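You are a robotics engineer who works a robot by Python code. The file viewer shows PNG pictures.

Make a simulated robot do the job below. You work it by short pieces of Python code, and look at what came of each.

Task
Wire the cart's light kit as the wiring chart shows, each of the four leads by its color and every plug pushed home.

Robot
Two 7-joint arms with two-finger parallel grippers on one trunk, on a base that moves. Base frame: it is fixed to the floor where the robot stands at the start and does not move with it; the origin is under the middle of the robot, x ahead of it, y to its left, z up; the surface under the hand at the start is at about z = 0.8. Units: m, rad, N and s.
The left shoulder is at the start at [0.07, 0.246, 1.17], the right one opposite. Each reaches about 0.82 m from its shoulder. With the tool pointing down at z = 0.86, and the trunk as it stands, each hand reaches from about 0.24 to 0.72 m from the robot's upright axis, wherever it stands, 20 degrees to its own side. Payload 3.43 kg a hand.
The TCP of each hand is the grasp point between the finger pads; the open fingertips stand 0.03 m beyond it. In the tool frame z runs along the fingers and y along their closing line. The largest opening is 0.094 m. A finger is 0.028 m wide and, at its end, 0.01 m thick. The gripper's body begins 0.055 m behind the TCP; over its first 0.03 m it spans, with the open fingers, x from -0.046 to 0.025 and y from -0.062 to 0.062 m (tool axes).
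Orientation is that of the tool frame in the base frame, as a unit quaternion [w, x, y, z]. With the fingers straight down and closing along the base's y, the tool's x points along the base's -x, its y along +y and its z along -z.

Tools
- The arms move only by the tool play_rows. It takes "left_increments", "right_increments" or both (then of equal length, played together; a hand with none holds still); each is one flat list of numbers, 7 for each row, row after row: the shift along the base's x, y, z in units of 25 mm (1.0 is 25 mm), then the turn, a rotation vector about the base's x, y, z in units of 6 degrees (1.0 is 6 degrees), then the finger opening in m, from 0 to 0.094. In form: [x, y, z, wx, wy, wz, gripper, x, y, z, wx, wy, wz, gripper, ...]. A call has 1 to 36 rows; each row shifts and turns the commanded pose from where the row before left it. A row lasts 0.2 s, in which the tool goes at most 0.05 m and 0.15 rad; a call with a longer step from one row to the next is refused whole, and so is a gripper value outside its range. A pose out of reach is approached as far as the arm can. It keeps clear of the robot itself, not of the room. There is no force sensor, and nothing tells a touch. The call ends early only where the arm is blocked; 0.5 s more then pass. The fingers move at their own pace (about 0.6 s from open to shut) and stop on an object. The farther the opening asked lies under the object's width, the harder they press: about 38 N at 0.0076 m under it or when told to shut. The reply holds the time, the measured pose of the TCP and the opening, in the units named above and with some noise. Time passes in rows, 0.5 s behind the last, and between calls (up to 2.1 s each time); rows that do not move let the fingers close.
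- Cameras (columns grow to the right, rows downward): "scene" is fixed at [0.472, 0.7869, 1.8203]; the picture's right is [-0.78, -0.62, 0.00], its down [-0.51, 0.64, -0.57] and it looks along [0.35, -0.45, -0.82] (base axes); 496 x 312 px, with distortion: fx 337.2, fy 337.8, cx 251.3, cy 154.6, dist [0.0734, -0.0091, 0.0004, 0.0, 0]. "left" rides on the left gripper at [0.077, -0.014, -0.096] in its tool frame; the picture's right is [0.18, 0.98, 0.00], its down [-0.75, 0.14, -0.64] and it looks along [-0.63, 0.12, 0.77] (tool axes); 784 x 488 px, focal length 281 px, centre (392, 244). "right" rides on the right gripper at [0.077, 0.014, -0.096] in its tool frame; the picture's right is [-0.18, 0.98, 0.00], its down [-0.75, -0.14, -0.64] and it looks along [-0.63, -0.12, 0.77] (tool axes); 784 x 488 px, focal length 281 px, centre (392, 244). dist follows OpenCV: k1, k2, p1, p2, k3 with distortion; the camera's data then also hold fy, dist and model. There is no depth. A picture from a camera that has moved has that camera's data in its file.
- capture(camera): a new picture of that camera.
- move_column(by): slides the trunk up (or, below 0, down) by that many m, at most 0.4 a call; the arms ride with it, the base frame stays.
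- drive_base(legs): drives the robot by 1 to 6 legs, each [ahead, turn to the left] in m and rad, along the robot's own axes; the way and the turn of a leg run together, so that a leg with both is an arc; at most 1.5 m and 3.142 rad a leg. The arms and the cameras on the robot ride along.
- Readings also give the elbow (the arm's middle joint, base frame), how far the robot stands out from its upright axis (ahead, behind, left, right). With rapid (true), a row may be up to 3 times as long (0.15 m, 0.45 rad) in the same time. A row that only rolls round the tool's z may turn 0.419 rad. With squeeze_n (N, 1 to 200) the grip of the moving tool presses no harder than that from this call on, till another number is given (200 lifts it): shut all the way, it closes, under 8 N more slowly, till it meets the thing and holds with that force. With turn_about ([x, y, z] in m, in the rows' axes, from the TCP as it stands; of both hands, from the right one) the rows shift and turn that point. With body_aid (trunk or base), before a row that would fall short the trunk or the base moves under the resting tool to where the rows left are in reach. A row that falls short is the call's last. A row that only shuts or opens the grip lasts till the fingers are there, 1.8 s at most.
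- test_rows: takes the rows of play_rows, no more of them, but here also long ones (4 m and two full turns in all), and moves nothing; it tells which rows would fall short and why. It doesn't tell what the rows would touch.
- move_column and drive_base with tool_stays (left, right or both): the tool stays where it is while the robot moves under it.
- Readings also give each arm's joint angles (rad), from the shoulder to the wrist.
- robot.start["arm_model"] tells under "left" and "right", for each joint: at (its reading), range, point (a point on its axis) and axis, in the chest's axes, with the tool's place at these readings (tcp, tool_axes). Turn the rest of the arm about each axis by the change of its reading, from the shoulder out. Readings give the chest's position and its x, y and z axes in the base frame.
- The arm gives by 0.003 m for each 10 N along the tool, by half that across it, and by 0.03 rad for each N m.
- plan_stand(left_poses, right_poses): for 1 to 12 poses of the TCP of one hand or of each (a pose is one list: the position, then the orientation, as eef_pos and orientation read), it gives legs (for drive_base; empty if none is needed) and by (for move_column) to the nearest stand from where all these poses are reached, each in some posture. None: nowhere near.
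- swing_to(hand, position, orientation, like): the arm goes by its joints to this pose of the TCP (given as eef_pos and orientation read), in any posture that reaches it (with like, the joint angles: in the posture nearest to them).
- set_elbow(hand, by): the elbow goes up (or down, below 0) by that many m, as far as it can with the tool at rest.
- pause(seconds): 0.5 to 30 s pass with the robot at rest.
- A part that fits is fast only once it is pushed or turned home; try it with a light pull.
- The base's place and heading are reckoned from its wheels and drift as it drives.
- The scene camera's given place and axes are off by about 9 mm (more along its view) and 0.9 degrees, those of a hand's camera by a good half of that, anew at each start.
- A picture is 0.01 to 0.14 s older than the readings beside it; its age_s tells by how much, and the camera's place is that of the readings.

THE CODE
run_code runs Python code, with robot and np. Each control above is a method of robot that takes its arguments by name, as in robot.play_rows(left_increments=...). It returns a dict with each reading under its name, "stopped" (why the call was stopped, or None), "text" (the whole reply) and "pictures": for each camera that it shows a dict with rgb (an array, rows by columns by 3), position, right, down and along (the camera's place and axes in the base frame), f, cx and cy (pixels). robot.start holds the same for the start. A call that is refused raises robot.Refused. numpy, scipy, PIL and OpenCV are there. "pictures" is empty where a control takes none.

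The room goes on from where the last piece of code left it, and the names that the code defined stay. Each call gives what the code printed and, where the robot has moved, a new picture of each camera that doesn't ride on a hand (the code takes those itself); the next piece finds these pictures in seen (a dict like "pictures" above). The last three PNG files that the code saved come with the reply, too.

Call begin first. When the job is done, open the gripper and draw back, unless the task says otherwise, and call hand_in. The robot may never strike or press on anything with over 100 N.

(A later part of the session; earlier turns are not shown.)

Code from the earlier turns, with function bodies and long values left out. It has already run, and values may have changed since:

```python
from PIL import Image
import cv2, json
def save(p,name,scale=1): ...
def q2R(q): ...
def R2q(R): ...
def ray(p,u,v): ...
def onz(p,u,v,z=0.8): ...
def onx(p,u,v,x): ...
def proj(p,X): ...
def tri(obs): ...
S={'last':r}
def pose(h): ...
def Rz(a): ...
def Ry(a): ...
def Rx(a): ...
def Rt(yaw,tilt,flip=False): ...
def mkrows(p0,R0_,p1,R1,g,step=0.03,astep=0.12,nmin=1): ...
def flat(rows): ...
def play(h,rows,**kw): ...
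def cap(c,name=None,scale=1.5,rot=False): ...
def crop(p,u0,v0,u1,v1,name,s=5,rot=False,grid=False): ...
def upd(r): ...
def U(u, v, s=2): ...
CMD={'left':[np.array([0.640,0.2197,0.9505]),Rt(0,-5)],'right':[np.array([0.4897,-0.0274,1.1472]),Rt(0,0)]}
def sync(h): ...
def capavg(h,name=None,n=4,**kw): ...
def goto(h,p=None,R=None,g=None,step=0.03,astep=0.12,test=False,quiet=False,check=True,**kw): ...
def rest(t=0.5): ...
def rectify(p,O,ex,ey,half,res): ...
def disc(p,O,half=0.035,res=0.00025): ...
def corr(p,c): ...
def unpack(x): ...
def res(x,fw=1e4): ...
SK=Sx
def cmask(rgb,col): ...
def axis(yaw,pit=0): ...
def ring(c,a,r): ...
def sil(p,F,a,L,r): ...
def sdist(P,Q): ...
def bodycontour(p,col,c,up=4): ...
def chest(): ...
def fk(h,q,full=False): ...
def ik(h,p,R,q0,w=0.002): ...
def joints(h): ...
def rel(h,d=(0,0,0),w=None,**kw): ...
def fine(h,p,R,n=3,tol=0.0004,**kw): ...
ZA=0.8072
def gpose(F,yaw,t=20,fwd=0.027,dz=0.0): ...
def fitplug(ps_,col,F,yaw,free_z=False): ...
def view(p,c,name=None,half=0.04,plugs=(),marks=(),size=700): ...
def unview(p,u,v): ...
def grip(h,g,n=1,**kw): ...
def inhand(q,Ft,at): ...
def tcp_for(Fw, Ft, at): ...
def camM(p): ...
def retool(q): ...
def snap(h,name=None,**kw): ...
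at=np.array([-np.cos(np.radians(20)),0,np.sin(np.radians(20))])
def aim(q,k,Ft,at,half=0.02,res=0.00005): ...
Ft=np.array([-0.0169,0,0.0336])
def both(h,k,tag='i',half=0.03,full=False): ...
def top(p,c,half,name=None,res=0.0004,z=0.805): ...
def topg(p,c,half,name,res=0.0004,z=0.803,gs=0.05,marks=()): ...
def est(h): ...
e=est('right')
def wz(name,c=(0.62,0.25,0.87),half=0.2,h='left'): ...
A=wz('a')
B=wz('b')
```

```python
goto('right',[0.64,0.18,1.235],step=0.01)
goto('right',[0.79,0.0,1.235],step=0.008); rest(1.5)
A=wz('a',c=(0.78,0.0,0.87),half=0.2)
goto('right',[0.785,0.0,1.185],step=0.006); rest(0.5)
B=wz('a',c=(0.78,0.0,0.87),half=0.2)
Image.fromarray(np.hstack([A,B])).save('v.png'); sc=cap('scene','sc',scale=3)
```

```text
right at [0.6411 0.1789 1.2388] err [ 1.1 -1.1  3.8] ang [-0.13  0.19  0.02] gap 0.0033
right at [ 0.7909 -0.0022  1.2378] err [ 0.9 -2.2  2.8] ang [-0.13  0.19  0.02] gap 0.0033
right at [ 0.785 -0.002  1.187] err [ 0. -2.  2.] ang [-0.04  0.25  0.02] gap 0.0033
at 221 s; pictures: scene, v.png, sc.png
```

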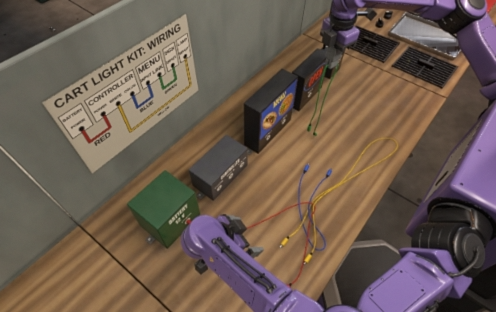

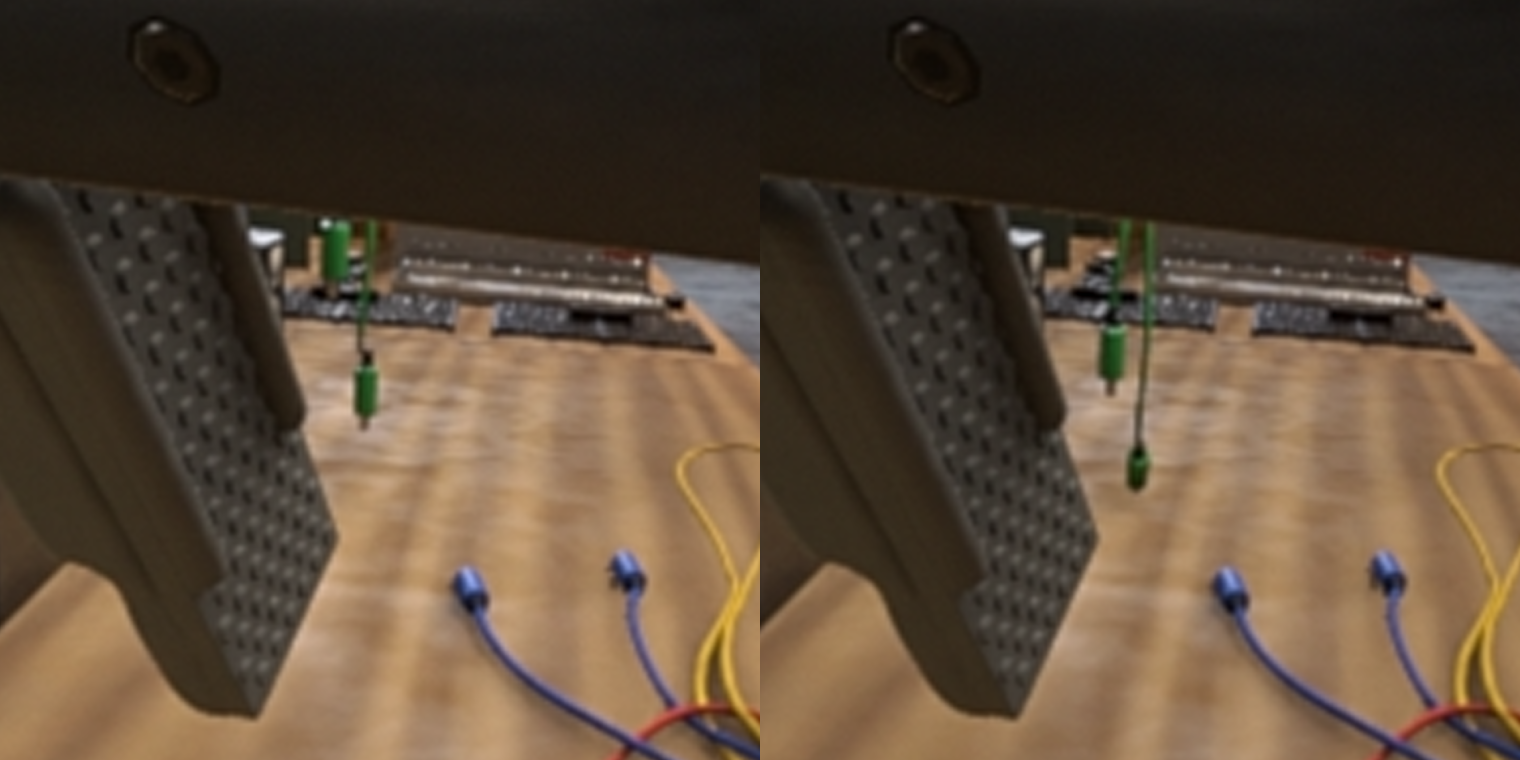

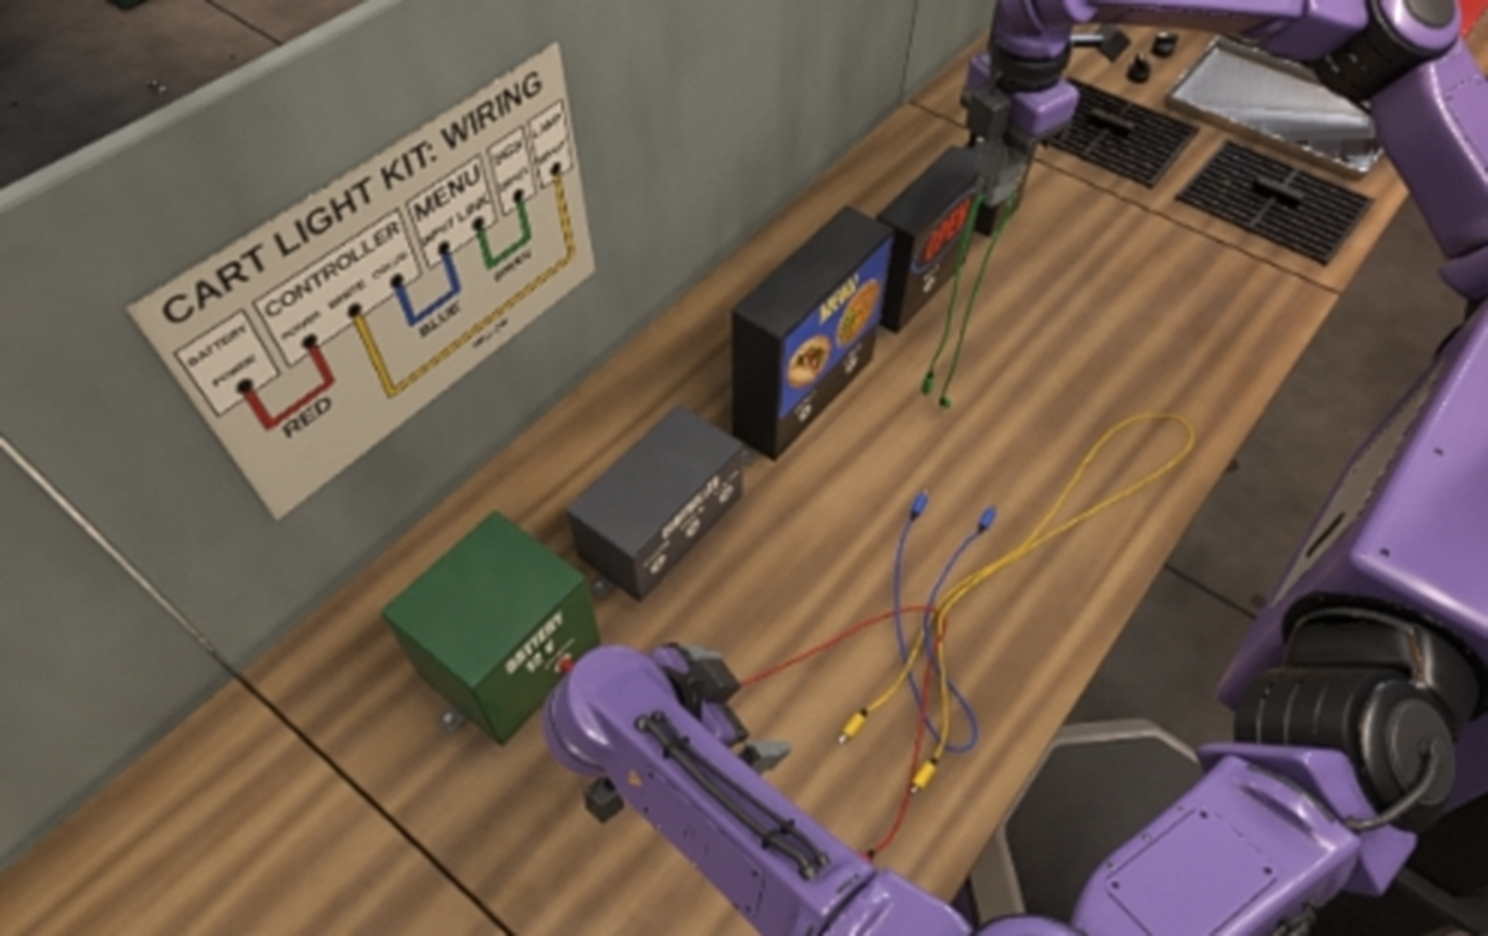

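```python
goto('right',[0.67,-0.01,1.14],step=0.007); rest(0.5)
A=wz('a',c=(0.72,0.0,0.85),half=0.2)
goto('right',[0.67,-0.08,1.10],step=0.007); rest(0.5)
B=wz('a',c=(0.72,0.0,0.85),half=0.2)
Image.fromarray(np.hstack([A,B])).save('v.png'); sc=cap('scene','sc',scale=3)
```

```text
right at [ 0.6672 -0.0128  1.1437] err [-2.8 -2.8  3.7] ang [-0.13  0.19  0.02] gap 0.0033
right at [ 0.6694 -0.0809  1.1023] err [-0.6 -0.9  2.3] ang [-0.13  0.19  0.02] gap 0.0033
at 231 s; pictures: scene, v.png, sc.png
```

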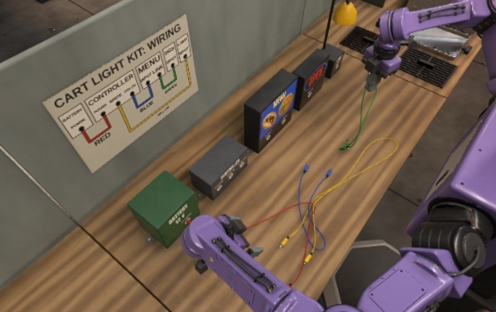

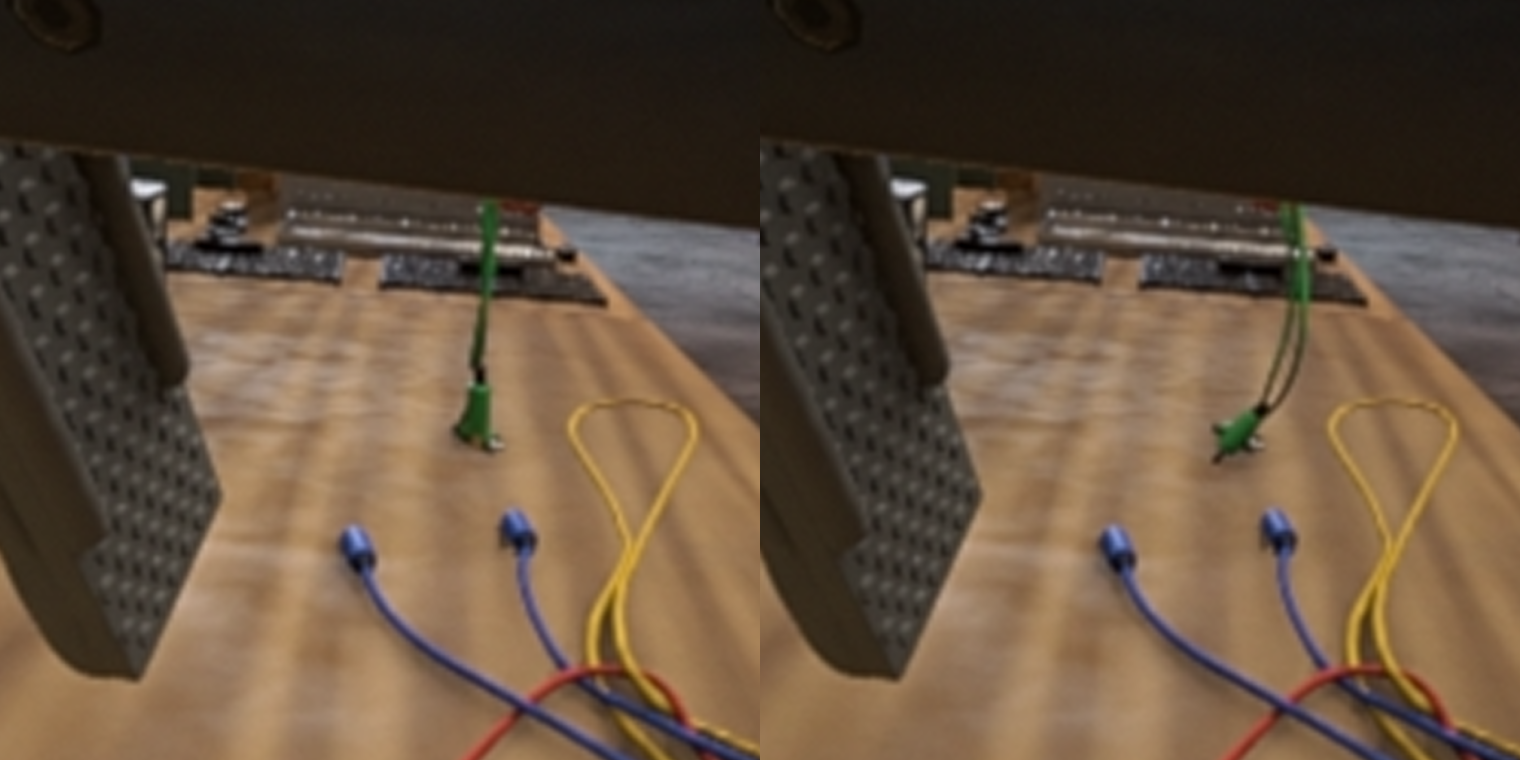

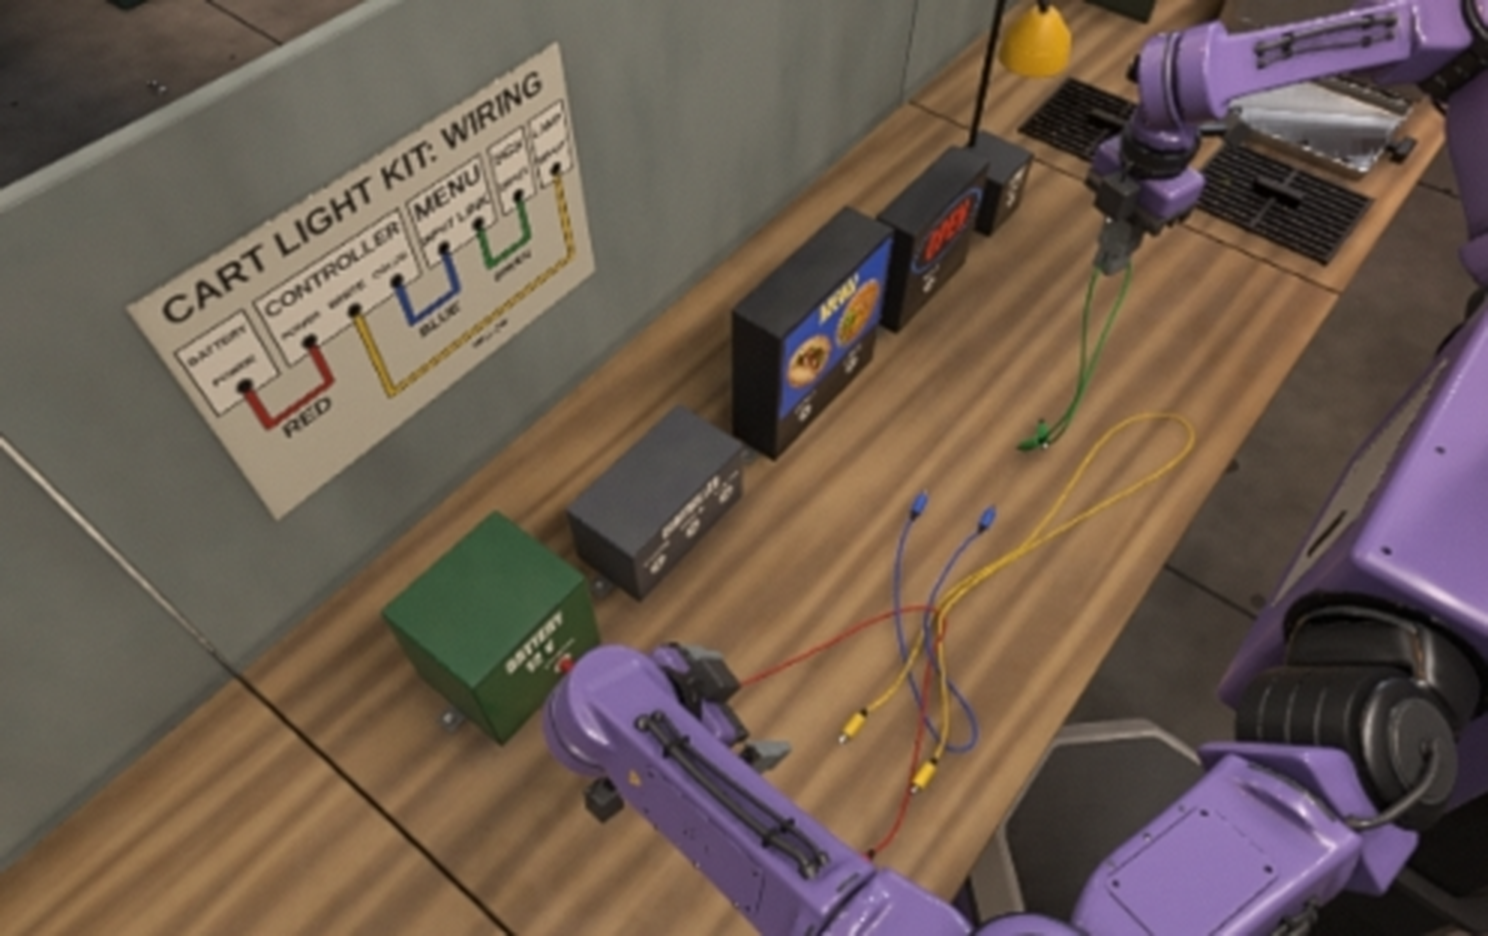

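```python
goto('right',[0.72,-0.20,0.99],step=0.008)
goto('right',[0.73,-0.33,0.87],step=0.008); rest(0.5)
A=wz('a',c=(0.72,-0.1,0.82),half=0.2); g=snap('right','g',rot=True)
Image.fromarray(A).save('v.png'); sc=cap('scene','sc',scale=3)
```

```text
right at [ 0.7197 -0.2032  0.9939] err [-0.3 -3.2  3.9] ang [-0.13  0.19  0.02] gap 0.0033
right at [ 0.7305 -0.3347  0.8736] err [ 0.5 -4.7  3.6] ang [0.03 0.16 0.02] gap 0.0033
at 241 s; pictures: scene, g.png, v.png, sc.png
```

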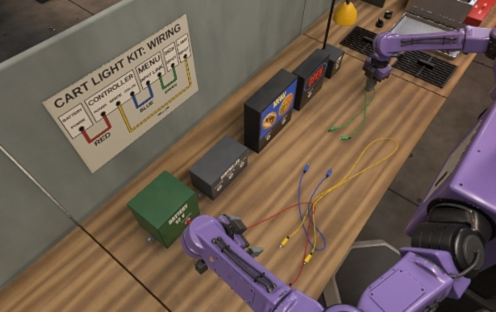

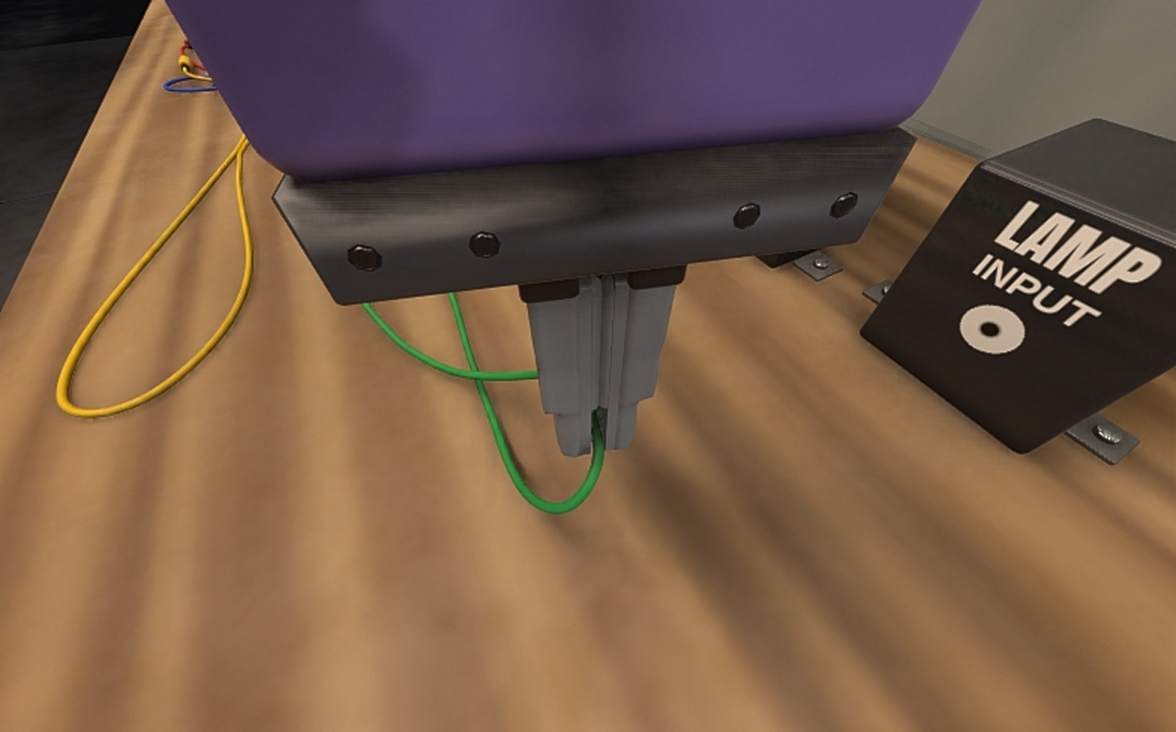

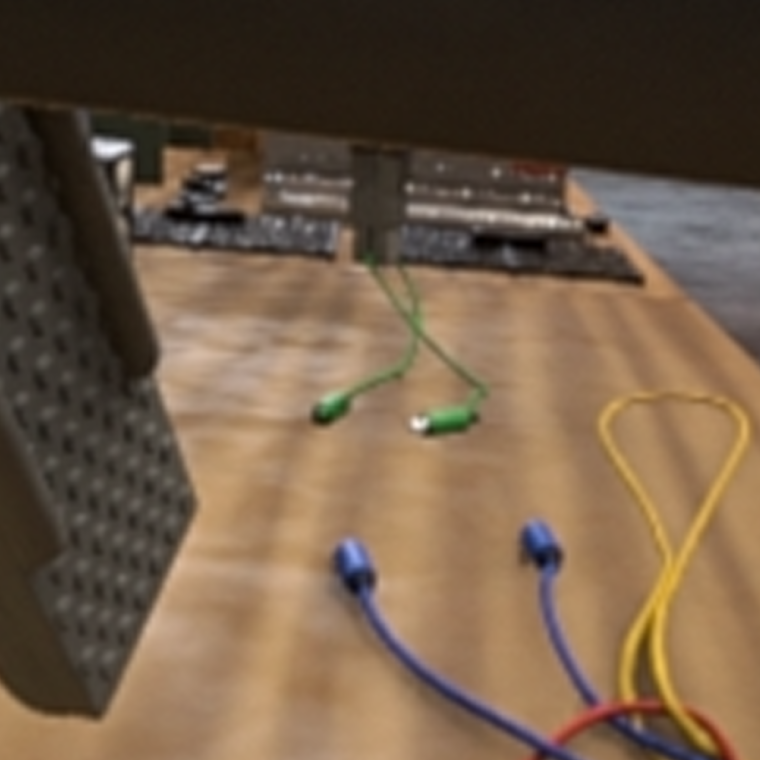

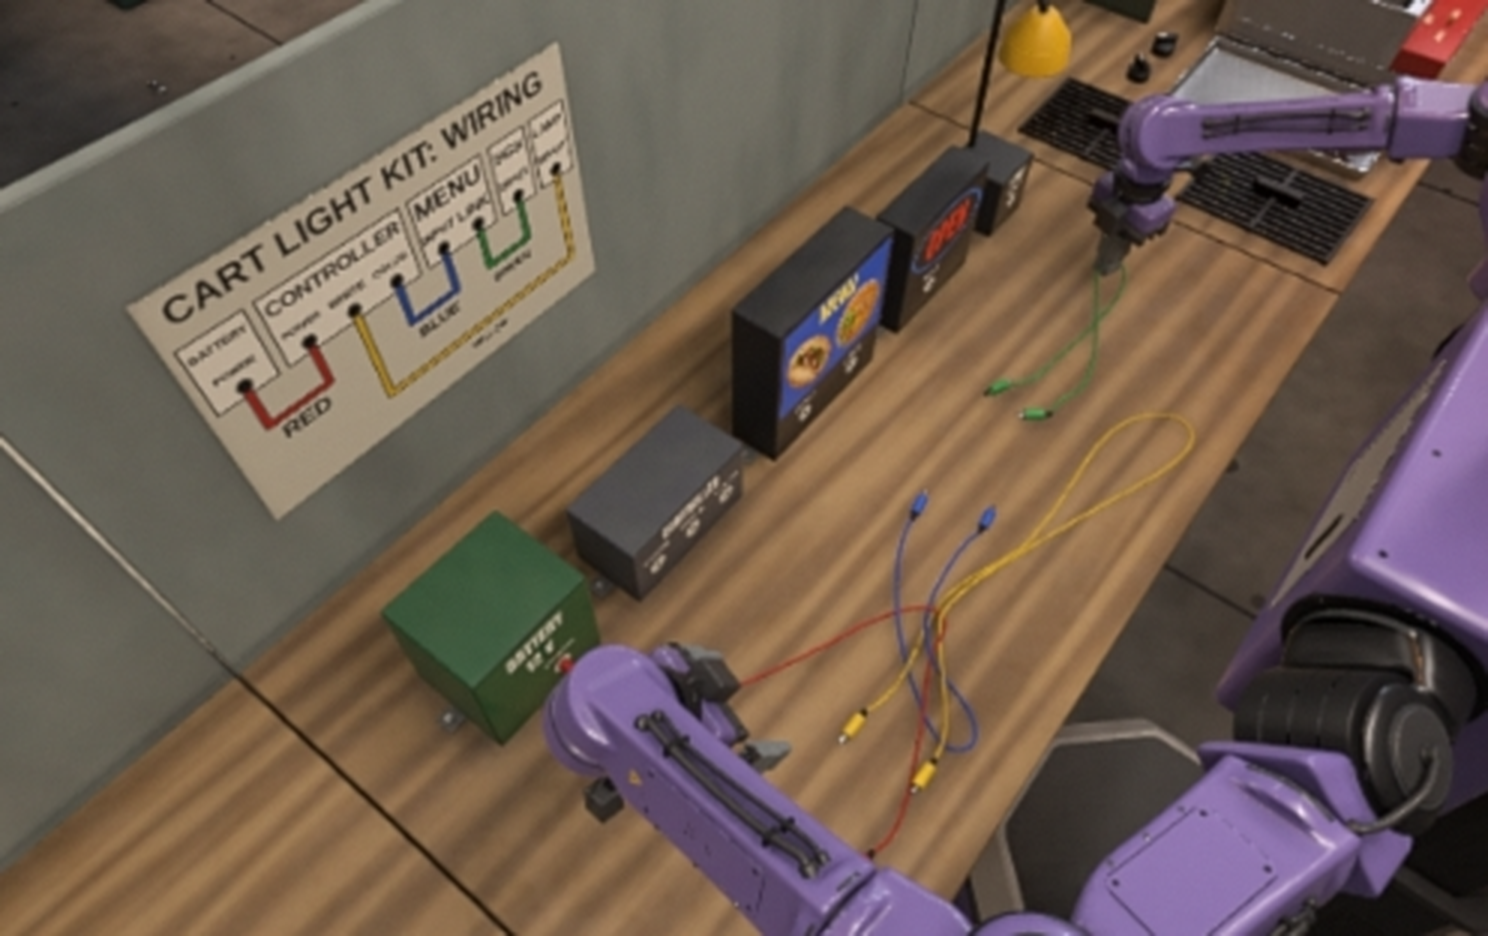

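```python
goto('right',[0.725,-0.335,0.836],step=0.008)
grip('right',0.03,2,squeeze_n=200)
goto('right',[0.725,-0.335,0.94],step=0.015)
goto('right',[0.73,-0.08,0.96],Rt(40,0),g=0.08); rest()
t5=snap('right','t5',rot=True)
topg(t5,(0.70,-0.10),(0.20,0.12),'top',res=0.0003,z=ZA)
```

```text
right at [ 0.7232 -0.3386  0.8394] err [-1.8 -3.6  3.4] ang [-0.13  0.19  0.02] gap 0.0033
right gap 0.0307 [ 0.7231 -0.3385  0.8392]
right at [ 0.7234 -0.3387  0.9437] err [-1.6 -3.7  3.7] ang [-0.13  0.19  0.02] gap 0.0307
right at [ 0.7294 -0.0849  0.9639] err [-0.6 -4.9  3.9] ang [-0.26  0.39  0.13] gap 0.0799
at 249 s; pictures: scene, t5.png, top.png
```

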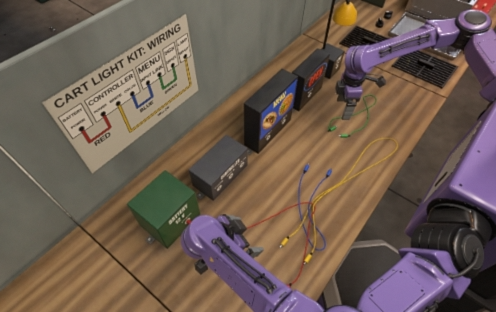

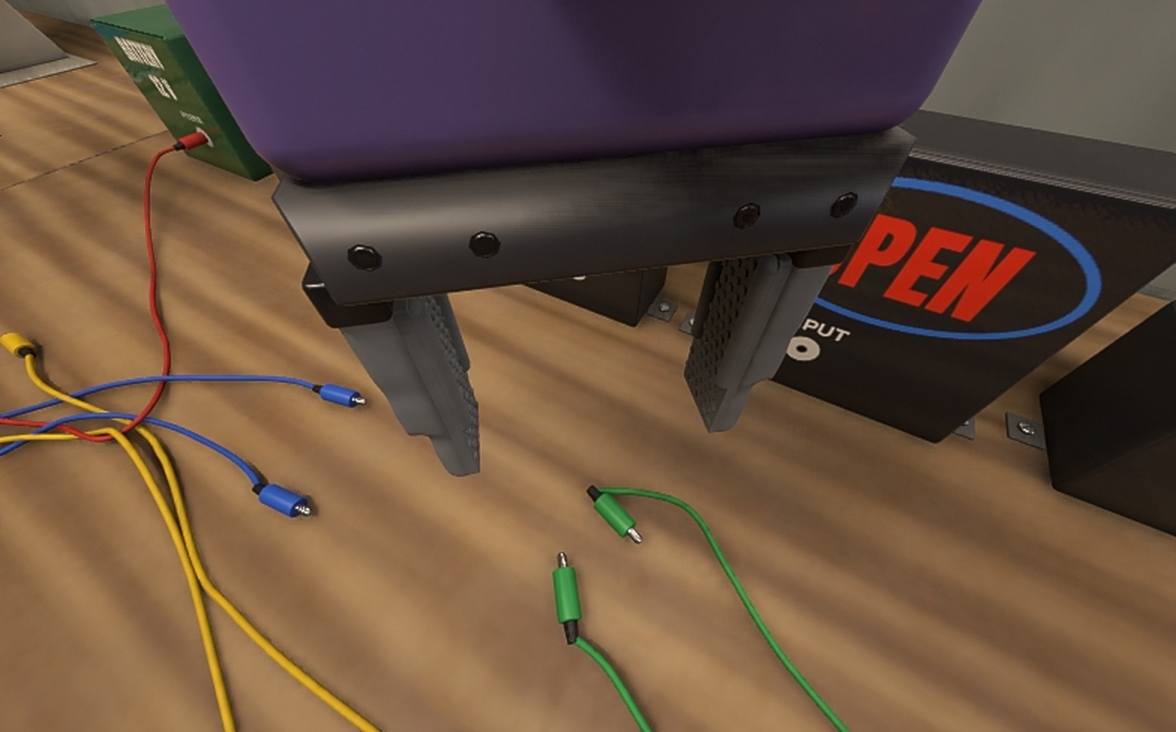

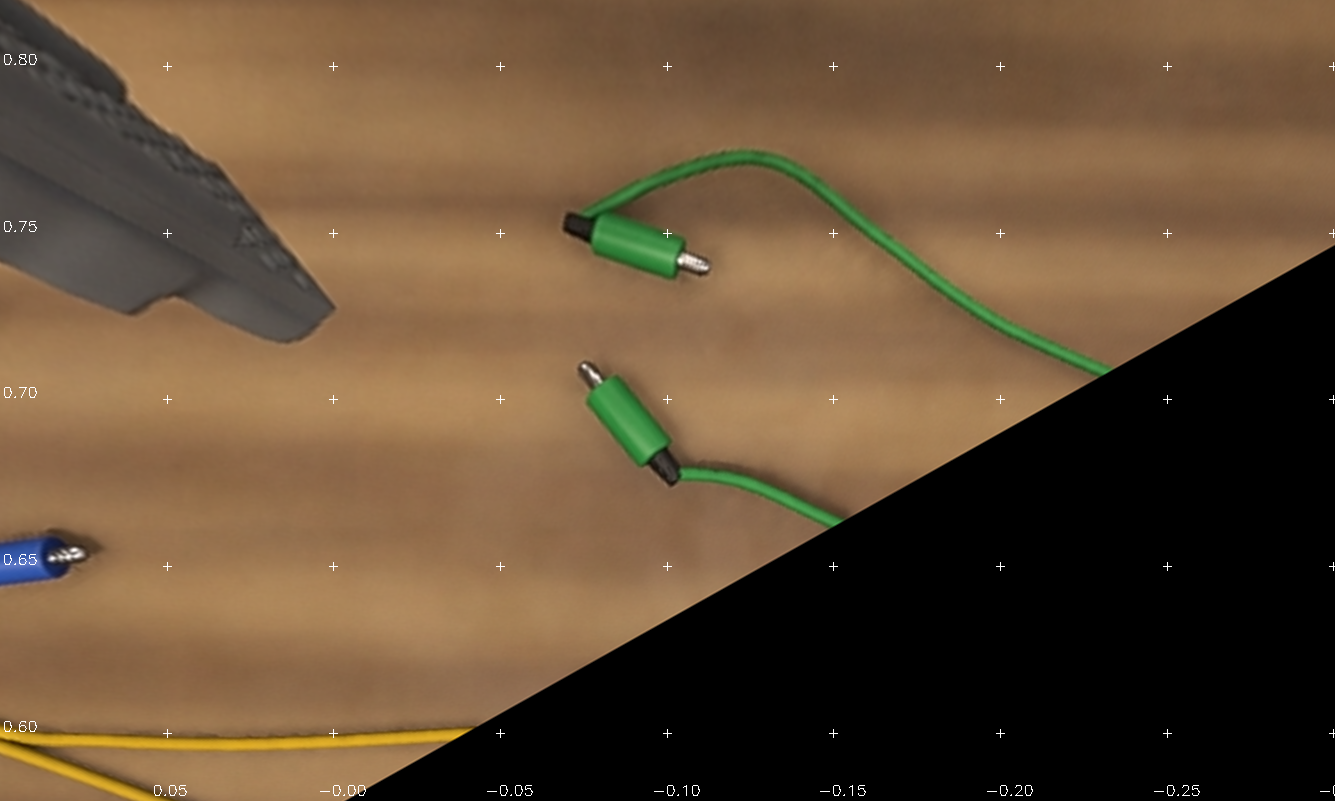

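```python
def shift(h,P,R=None,**kw):
    e=est(h); w=None if R is None else R@pose(h)[1].T
    return rel(h,np.array(P)-e,w,**kw)
def hover(h,col,F,yaw,t=20,g=0.03):
    F=np.array([F[0],F[1],ZA]); P,R=gpose(F,yaw,t,fwd=0.0265)
    goto(h,P+[0,0,0.07],R,g=g,quiet=True); rest(); a=snap(h,'h1',rot=True)
    F,yaw=fitplug([a],col,F,yaw); P,R=gpose(F,yaw,t,fwd=0.0265)
    shift(h,P+[0,0,0.025],R,quiet=True); rest(); b=snap(h,'h2',rot=True)
    fitplug([b],col,F,yaw); F,yaw=fitplug([a,b],col,F,yaw)
    Image.fromarray(np.hstack([view(q,F-axis(yaw)*0.013,plugs=[(F,axis(yaw))]) for q in(a,b)])).save('v.png')
    return F,yaw
def take(h,col,F,yaw,t=20,fwd=0.0265,dz=0,close=True):
    global Ft,at
    P,R=gpose(F,yaw,t,fwd=fwd,dz=dz)
    shift(h,P+[0,0,0.008],R,step=0.008,quiet=True); shift(h,P,R,step=0.003,quiet=True); rest()
    e=est(h); print('grasp err',np.round((e-P)*1000,1))
    if abs(e[2]-P[2])>0.0009: shift(h,P,R,quiet=True); rest(); e=est(h); print('grasp err',np.round((e-P)*1000,1))
    a=snap(h); F0,y0=fitplug([a],col,F,yaw)
    a['tp0']=a['tp']; Fa=a['tR'].T@(F0-a['tp']); aa=a['tR'].T@axis(y0); print('in tool',Fa,aa)
    Ft=Fa*[1,0,1]; at=aa*[1,0,1]; at/=np.linalg.norm(at)
    L=[a]
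    if close:
        grip(h,0.017); grip(h,0.0,3); L.append(snap(h))
        rel(h,[0,0,0.035],step=0.01); rest(); L.append(snap(h,'lift',rot=True))
    Image.fromarray(np.hstack([view(q,inhand(q,Ft-at*0.013,at)[0],plugs=[inhand(q,Ft,at)],size=520,half=0.03) for q in L])).save('v.png')
    return L
F,yaw=fitplug([t5],'g',[0.703,-0.080,ZA],38)
F,yaw=hover('right','g',F,yaw)
```

```text
g F [ 0.7036 -0.0803  0.8072] yaw 39.3 r 6.02 rms 0.18
g F [ 0.704  -0.0819  0.8072] yaw 39.5 r 5.97 rms 0.63
g F [ 0.7036 -0.0805  0.8072] yaw 39.9 r 5.71 rms 0.72
g F [ 0.7041 -0.0806  0.8072] yaw 40.2 r 5.69 rms 1.08
at 252 s; pictures: scene, h1.png, h2.png, v.png
```

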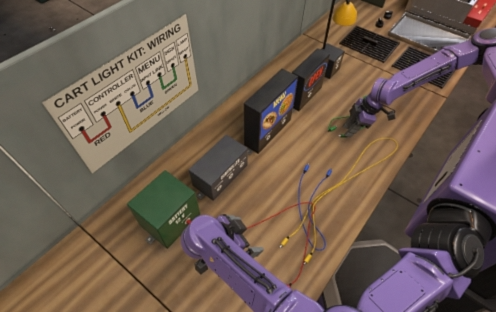

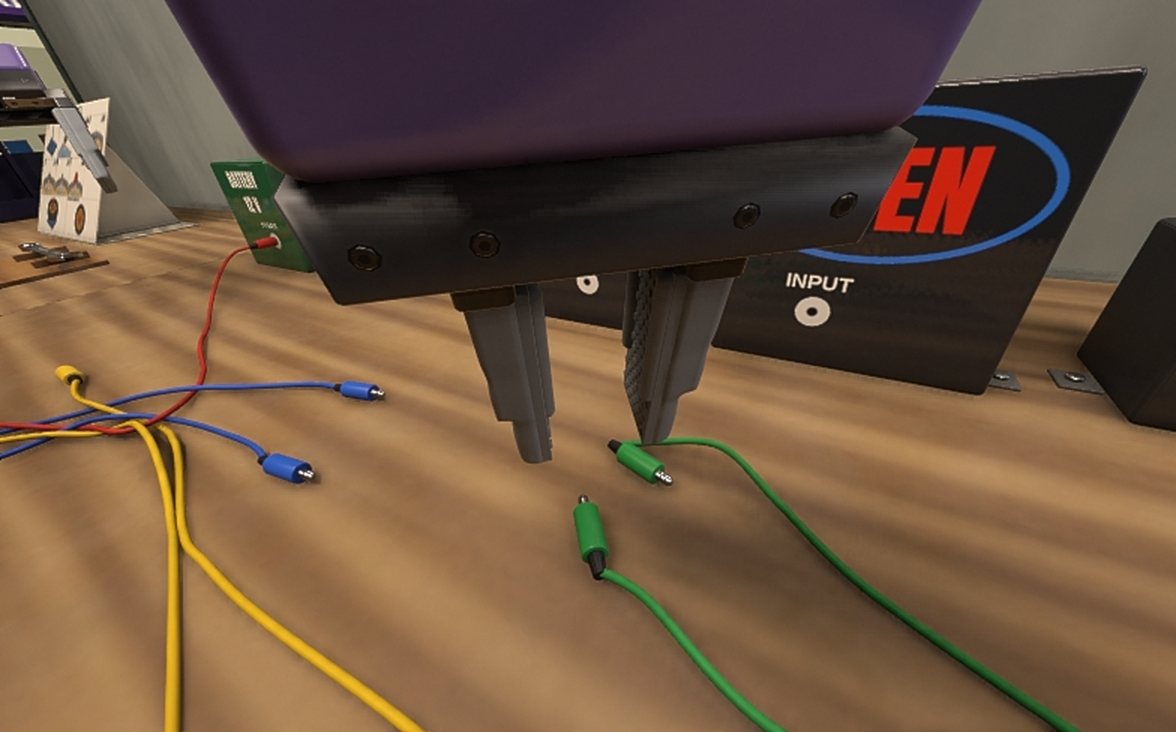

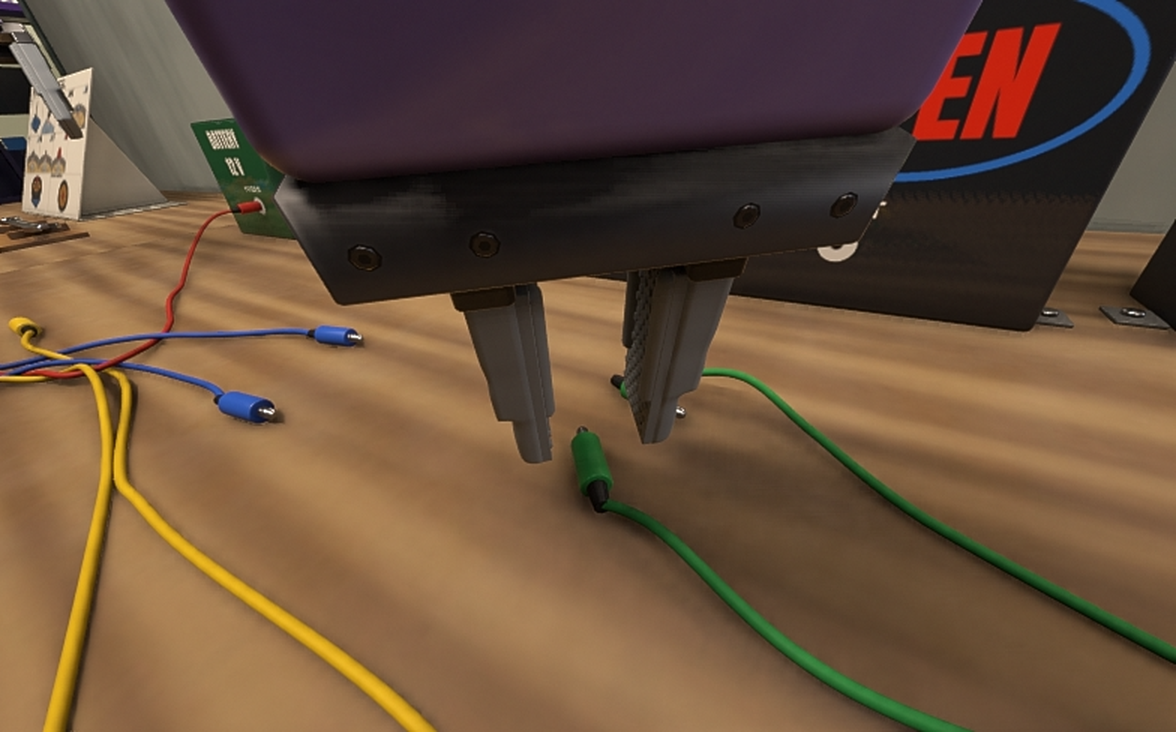

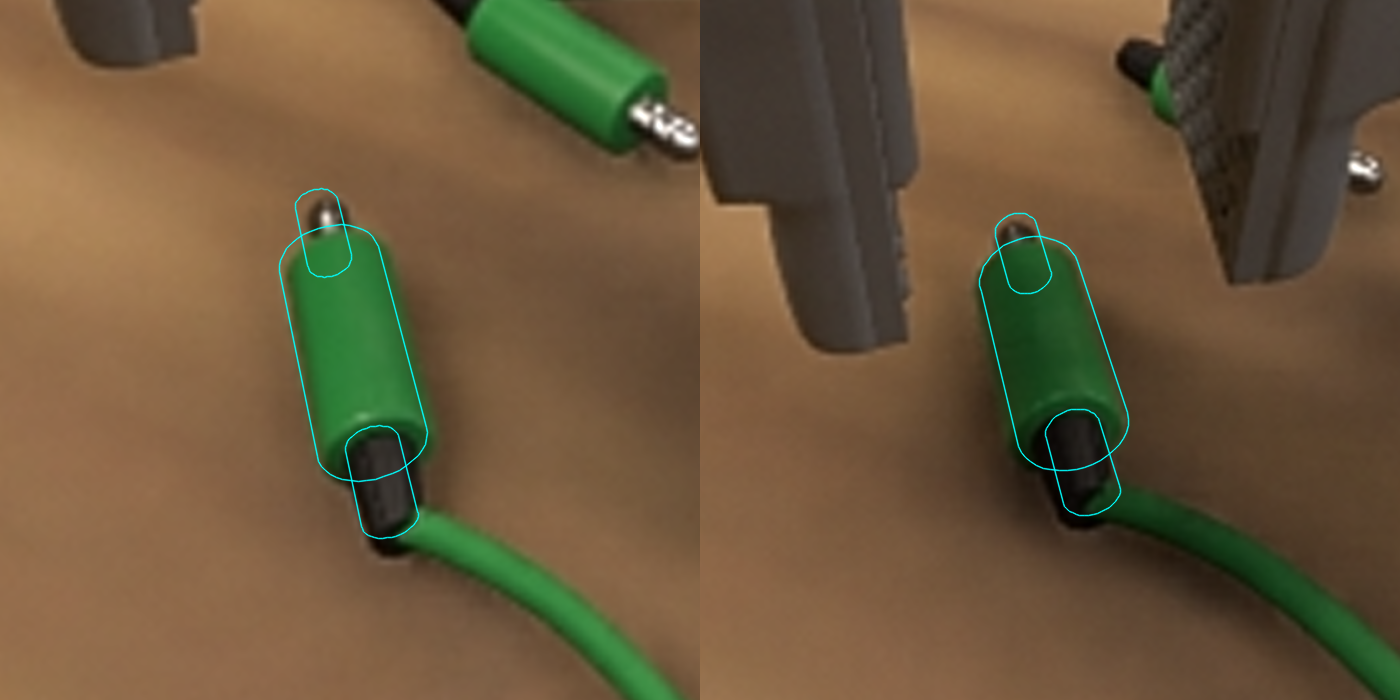

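```python
F=F-axis(yaw)*0.0007
L=take('right','g',F,yaw)
```

```text
grasp err [-1.5  0.  -0.1]
g F [ 0.7039 -0.0802  0.8072] yaw 40.7 r 5.36 rms 1.15
in tool [-0.0177 -0.0007  0.0338] [-0.94    0.0069  0.3412]
right gap 0.0175 [ 0.6829 -0.0994  0.8348]
right gap 0.0115 [ 0.683  -0.0993  0.8346]
right at [ 0.6827 -0.0974  0.8687] err [-0.4 -3.8  3.3] ang [-0.19  0.3   0.22] gap 0.0115
at 257 s; pictures: scene, lift.png, v.png
```

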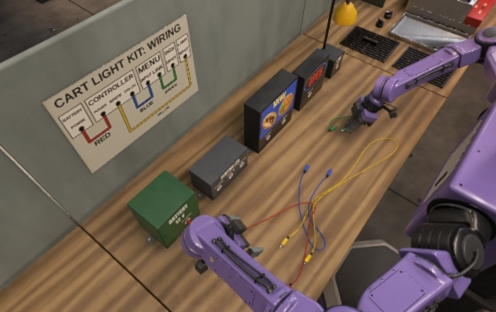

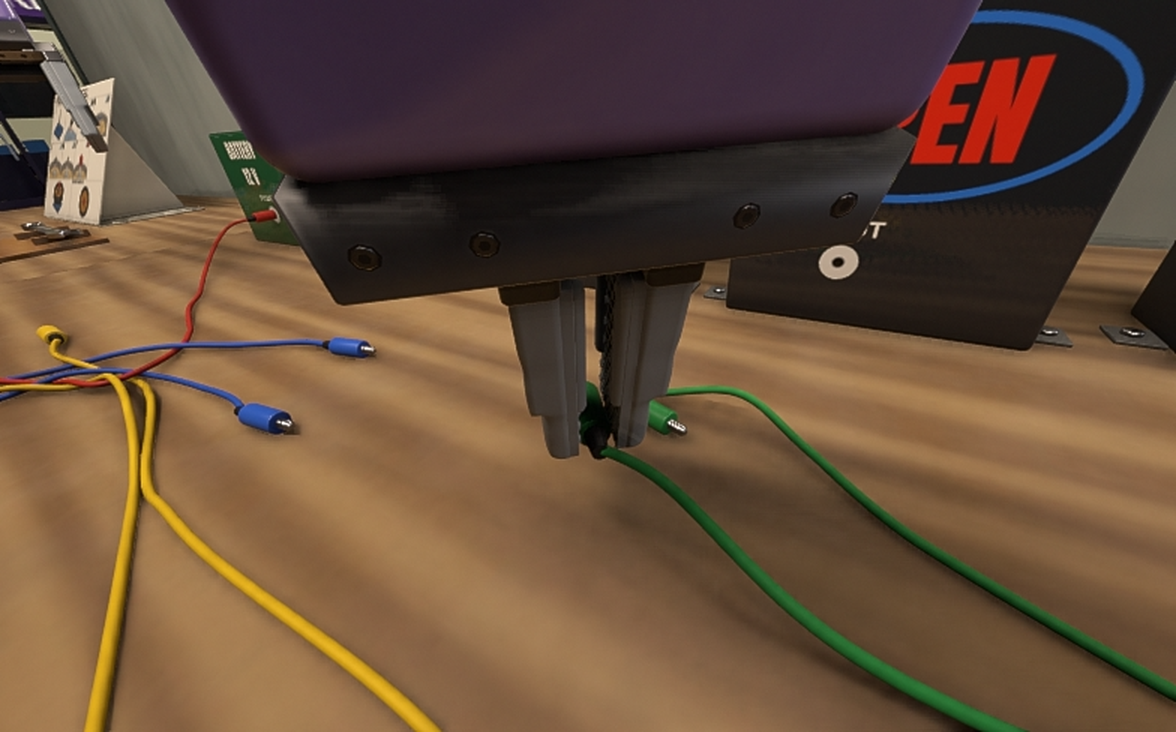

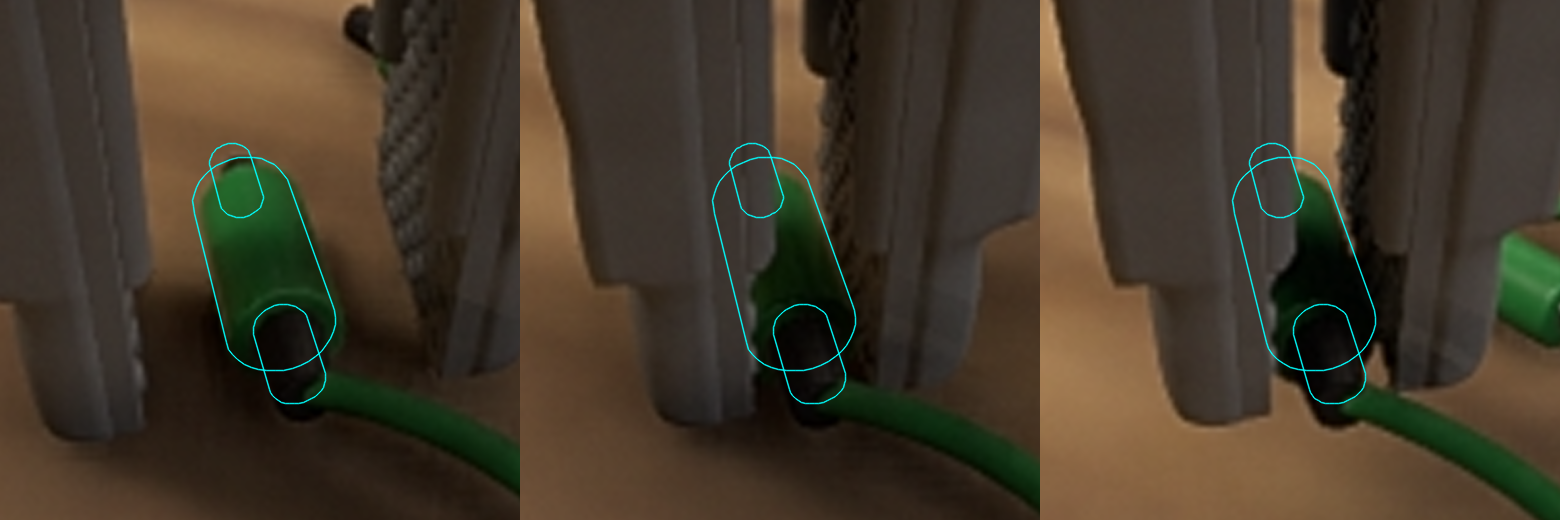

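```python
def gam(im,g=0.7): return np.clip(255*(im/255.)**g,0,255).astype(np.uint8)
def sideim(s,k,res=0.00008,dx=-0.016,half=(0.03,0.0208),dy=0):
    O=SK[k]+[dx,dy,0]; im=gam(rectify(s,O,[1,0,0],[0,0,-1],half,res)); H,W=im.shape[:2]
    for i in range(-45,15,5):
        u=int(round(W//2+(i/1000-dx)/res)); cv2.line(im,(u,H-(16 if i else 40)),(u,H),(0,255,255),1); cv2.putText(im,str(i),(u-10,H-20),0,0.4,(0,255,255),1)
    for i in range(-15,16):
        v=int(round(H//2-i/1000/res)); cv2.line(im,(W-(8 if i%5 else 18),v),(W,v),(0,255,255),1)
    for u in range(0,W,16): cv2.line(im,(u,H//2),(u+4,H//2),(0,255,255),1)
    return im
def both(h,k,tag='i',full=False):
    o='right' if h=='left' else 'left'
    l=snap(h,tag+'_own' if full else None,rot=True); s=snap(o,tag+'_side' if full else None,rot=True)
    Fw,aw=inhand(l,Ft,at); tp,tR=pose(h)
    print('F-socket mm cam',np.round((Fw-SK[k])*1000,1),'tcp',np.round((tp+tR@Ft-SK[k])*1000,1),'axis',np.round(np.degrees(aw[1:]),1),'lag',np.round(((tp+l['tp'])/2-CMD[h][0])*1000,1),'gap',S['last'][h+'_finger_gap'])
    A=rectify(l,Fw+aw*(SK[k][0]-Fw[0])/aw[0],[0,-1,0],[0,0,-1],(0.016,0.0208),0.00008); A=gam(A,0.6); n=(A.shape[1]//2,A.shape[0]//2)
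    for r_ in (0.0111,0.0034): cv2.circle(A,n,int(round(r_/0.00008)),(0,255,255),1,cv2.LINE_AA)
    B=gam(view(l,Fw-aw*0.013,plugs=[(Fw,aw)],size=521,half=0.026))[:,70:-70]
    Image.fromarray(np.hstack([sideim(s,k),A,B])).save(tag+'.png')
    return l,s
def place(h,k,d,**kw):
    P,R=tcp_for(SK[k]-[d,0,0],Ft,at); return shift(h,P,R,**kw)
Ft=Ft+L[0]['tR'].T@np.array([0,0,-0.0008])-at*0.0008
rel('right',[0,0,0.02],quiet=True)
P,R=tcp_for(SK['mL']-[0.05,0,0],Ft,at)
goto('right',P,R,step=0.012,astep=0.08)
goto('left',[0.76,0.35,0.97],Rt(-85,32)); goto('left',[0.805,0.15,0.895],Rt(-76,32))
place('right','mL',0.026,step=0.01,quiet=True); place('right','mL',0.017,step=0.005,quiet=True); rest()
l,s=both('right','mL',full=True)
```

```text
right at [0.8244 0.0215 0.8776] err [ 0.4 -5.1  5.5] ang [0.21 0.14 0.15] gap 0.0115
left at [0.7593 0.3515 0.9704] err [-0.7  1.5  0.4] ang [ 0.47 -0.18 -0.39] gap 0.0931
left at [0.8047 0.1529 0.8943] err [-0.3  2.9 -0.7] ang [ 0.27  0.   -0.56] gap 0.0931
F-socket mm cam [-17.3   1.   -0.3] tcp [-16.4   0.7  -1.3] axis [-0.4  0.1] lag [ 0.3 -5.   4. ] gap 0.0115
at 268 s; pictures: scene, i_own.png, i_side.png, i.png
```

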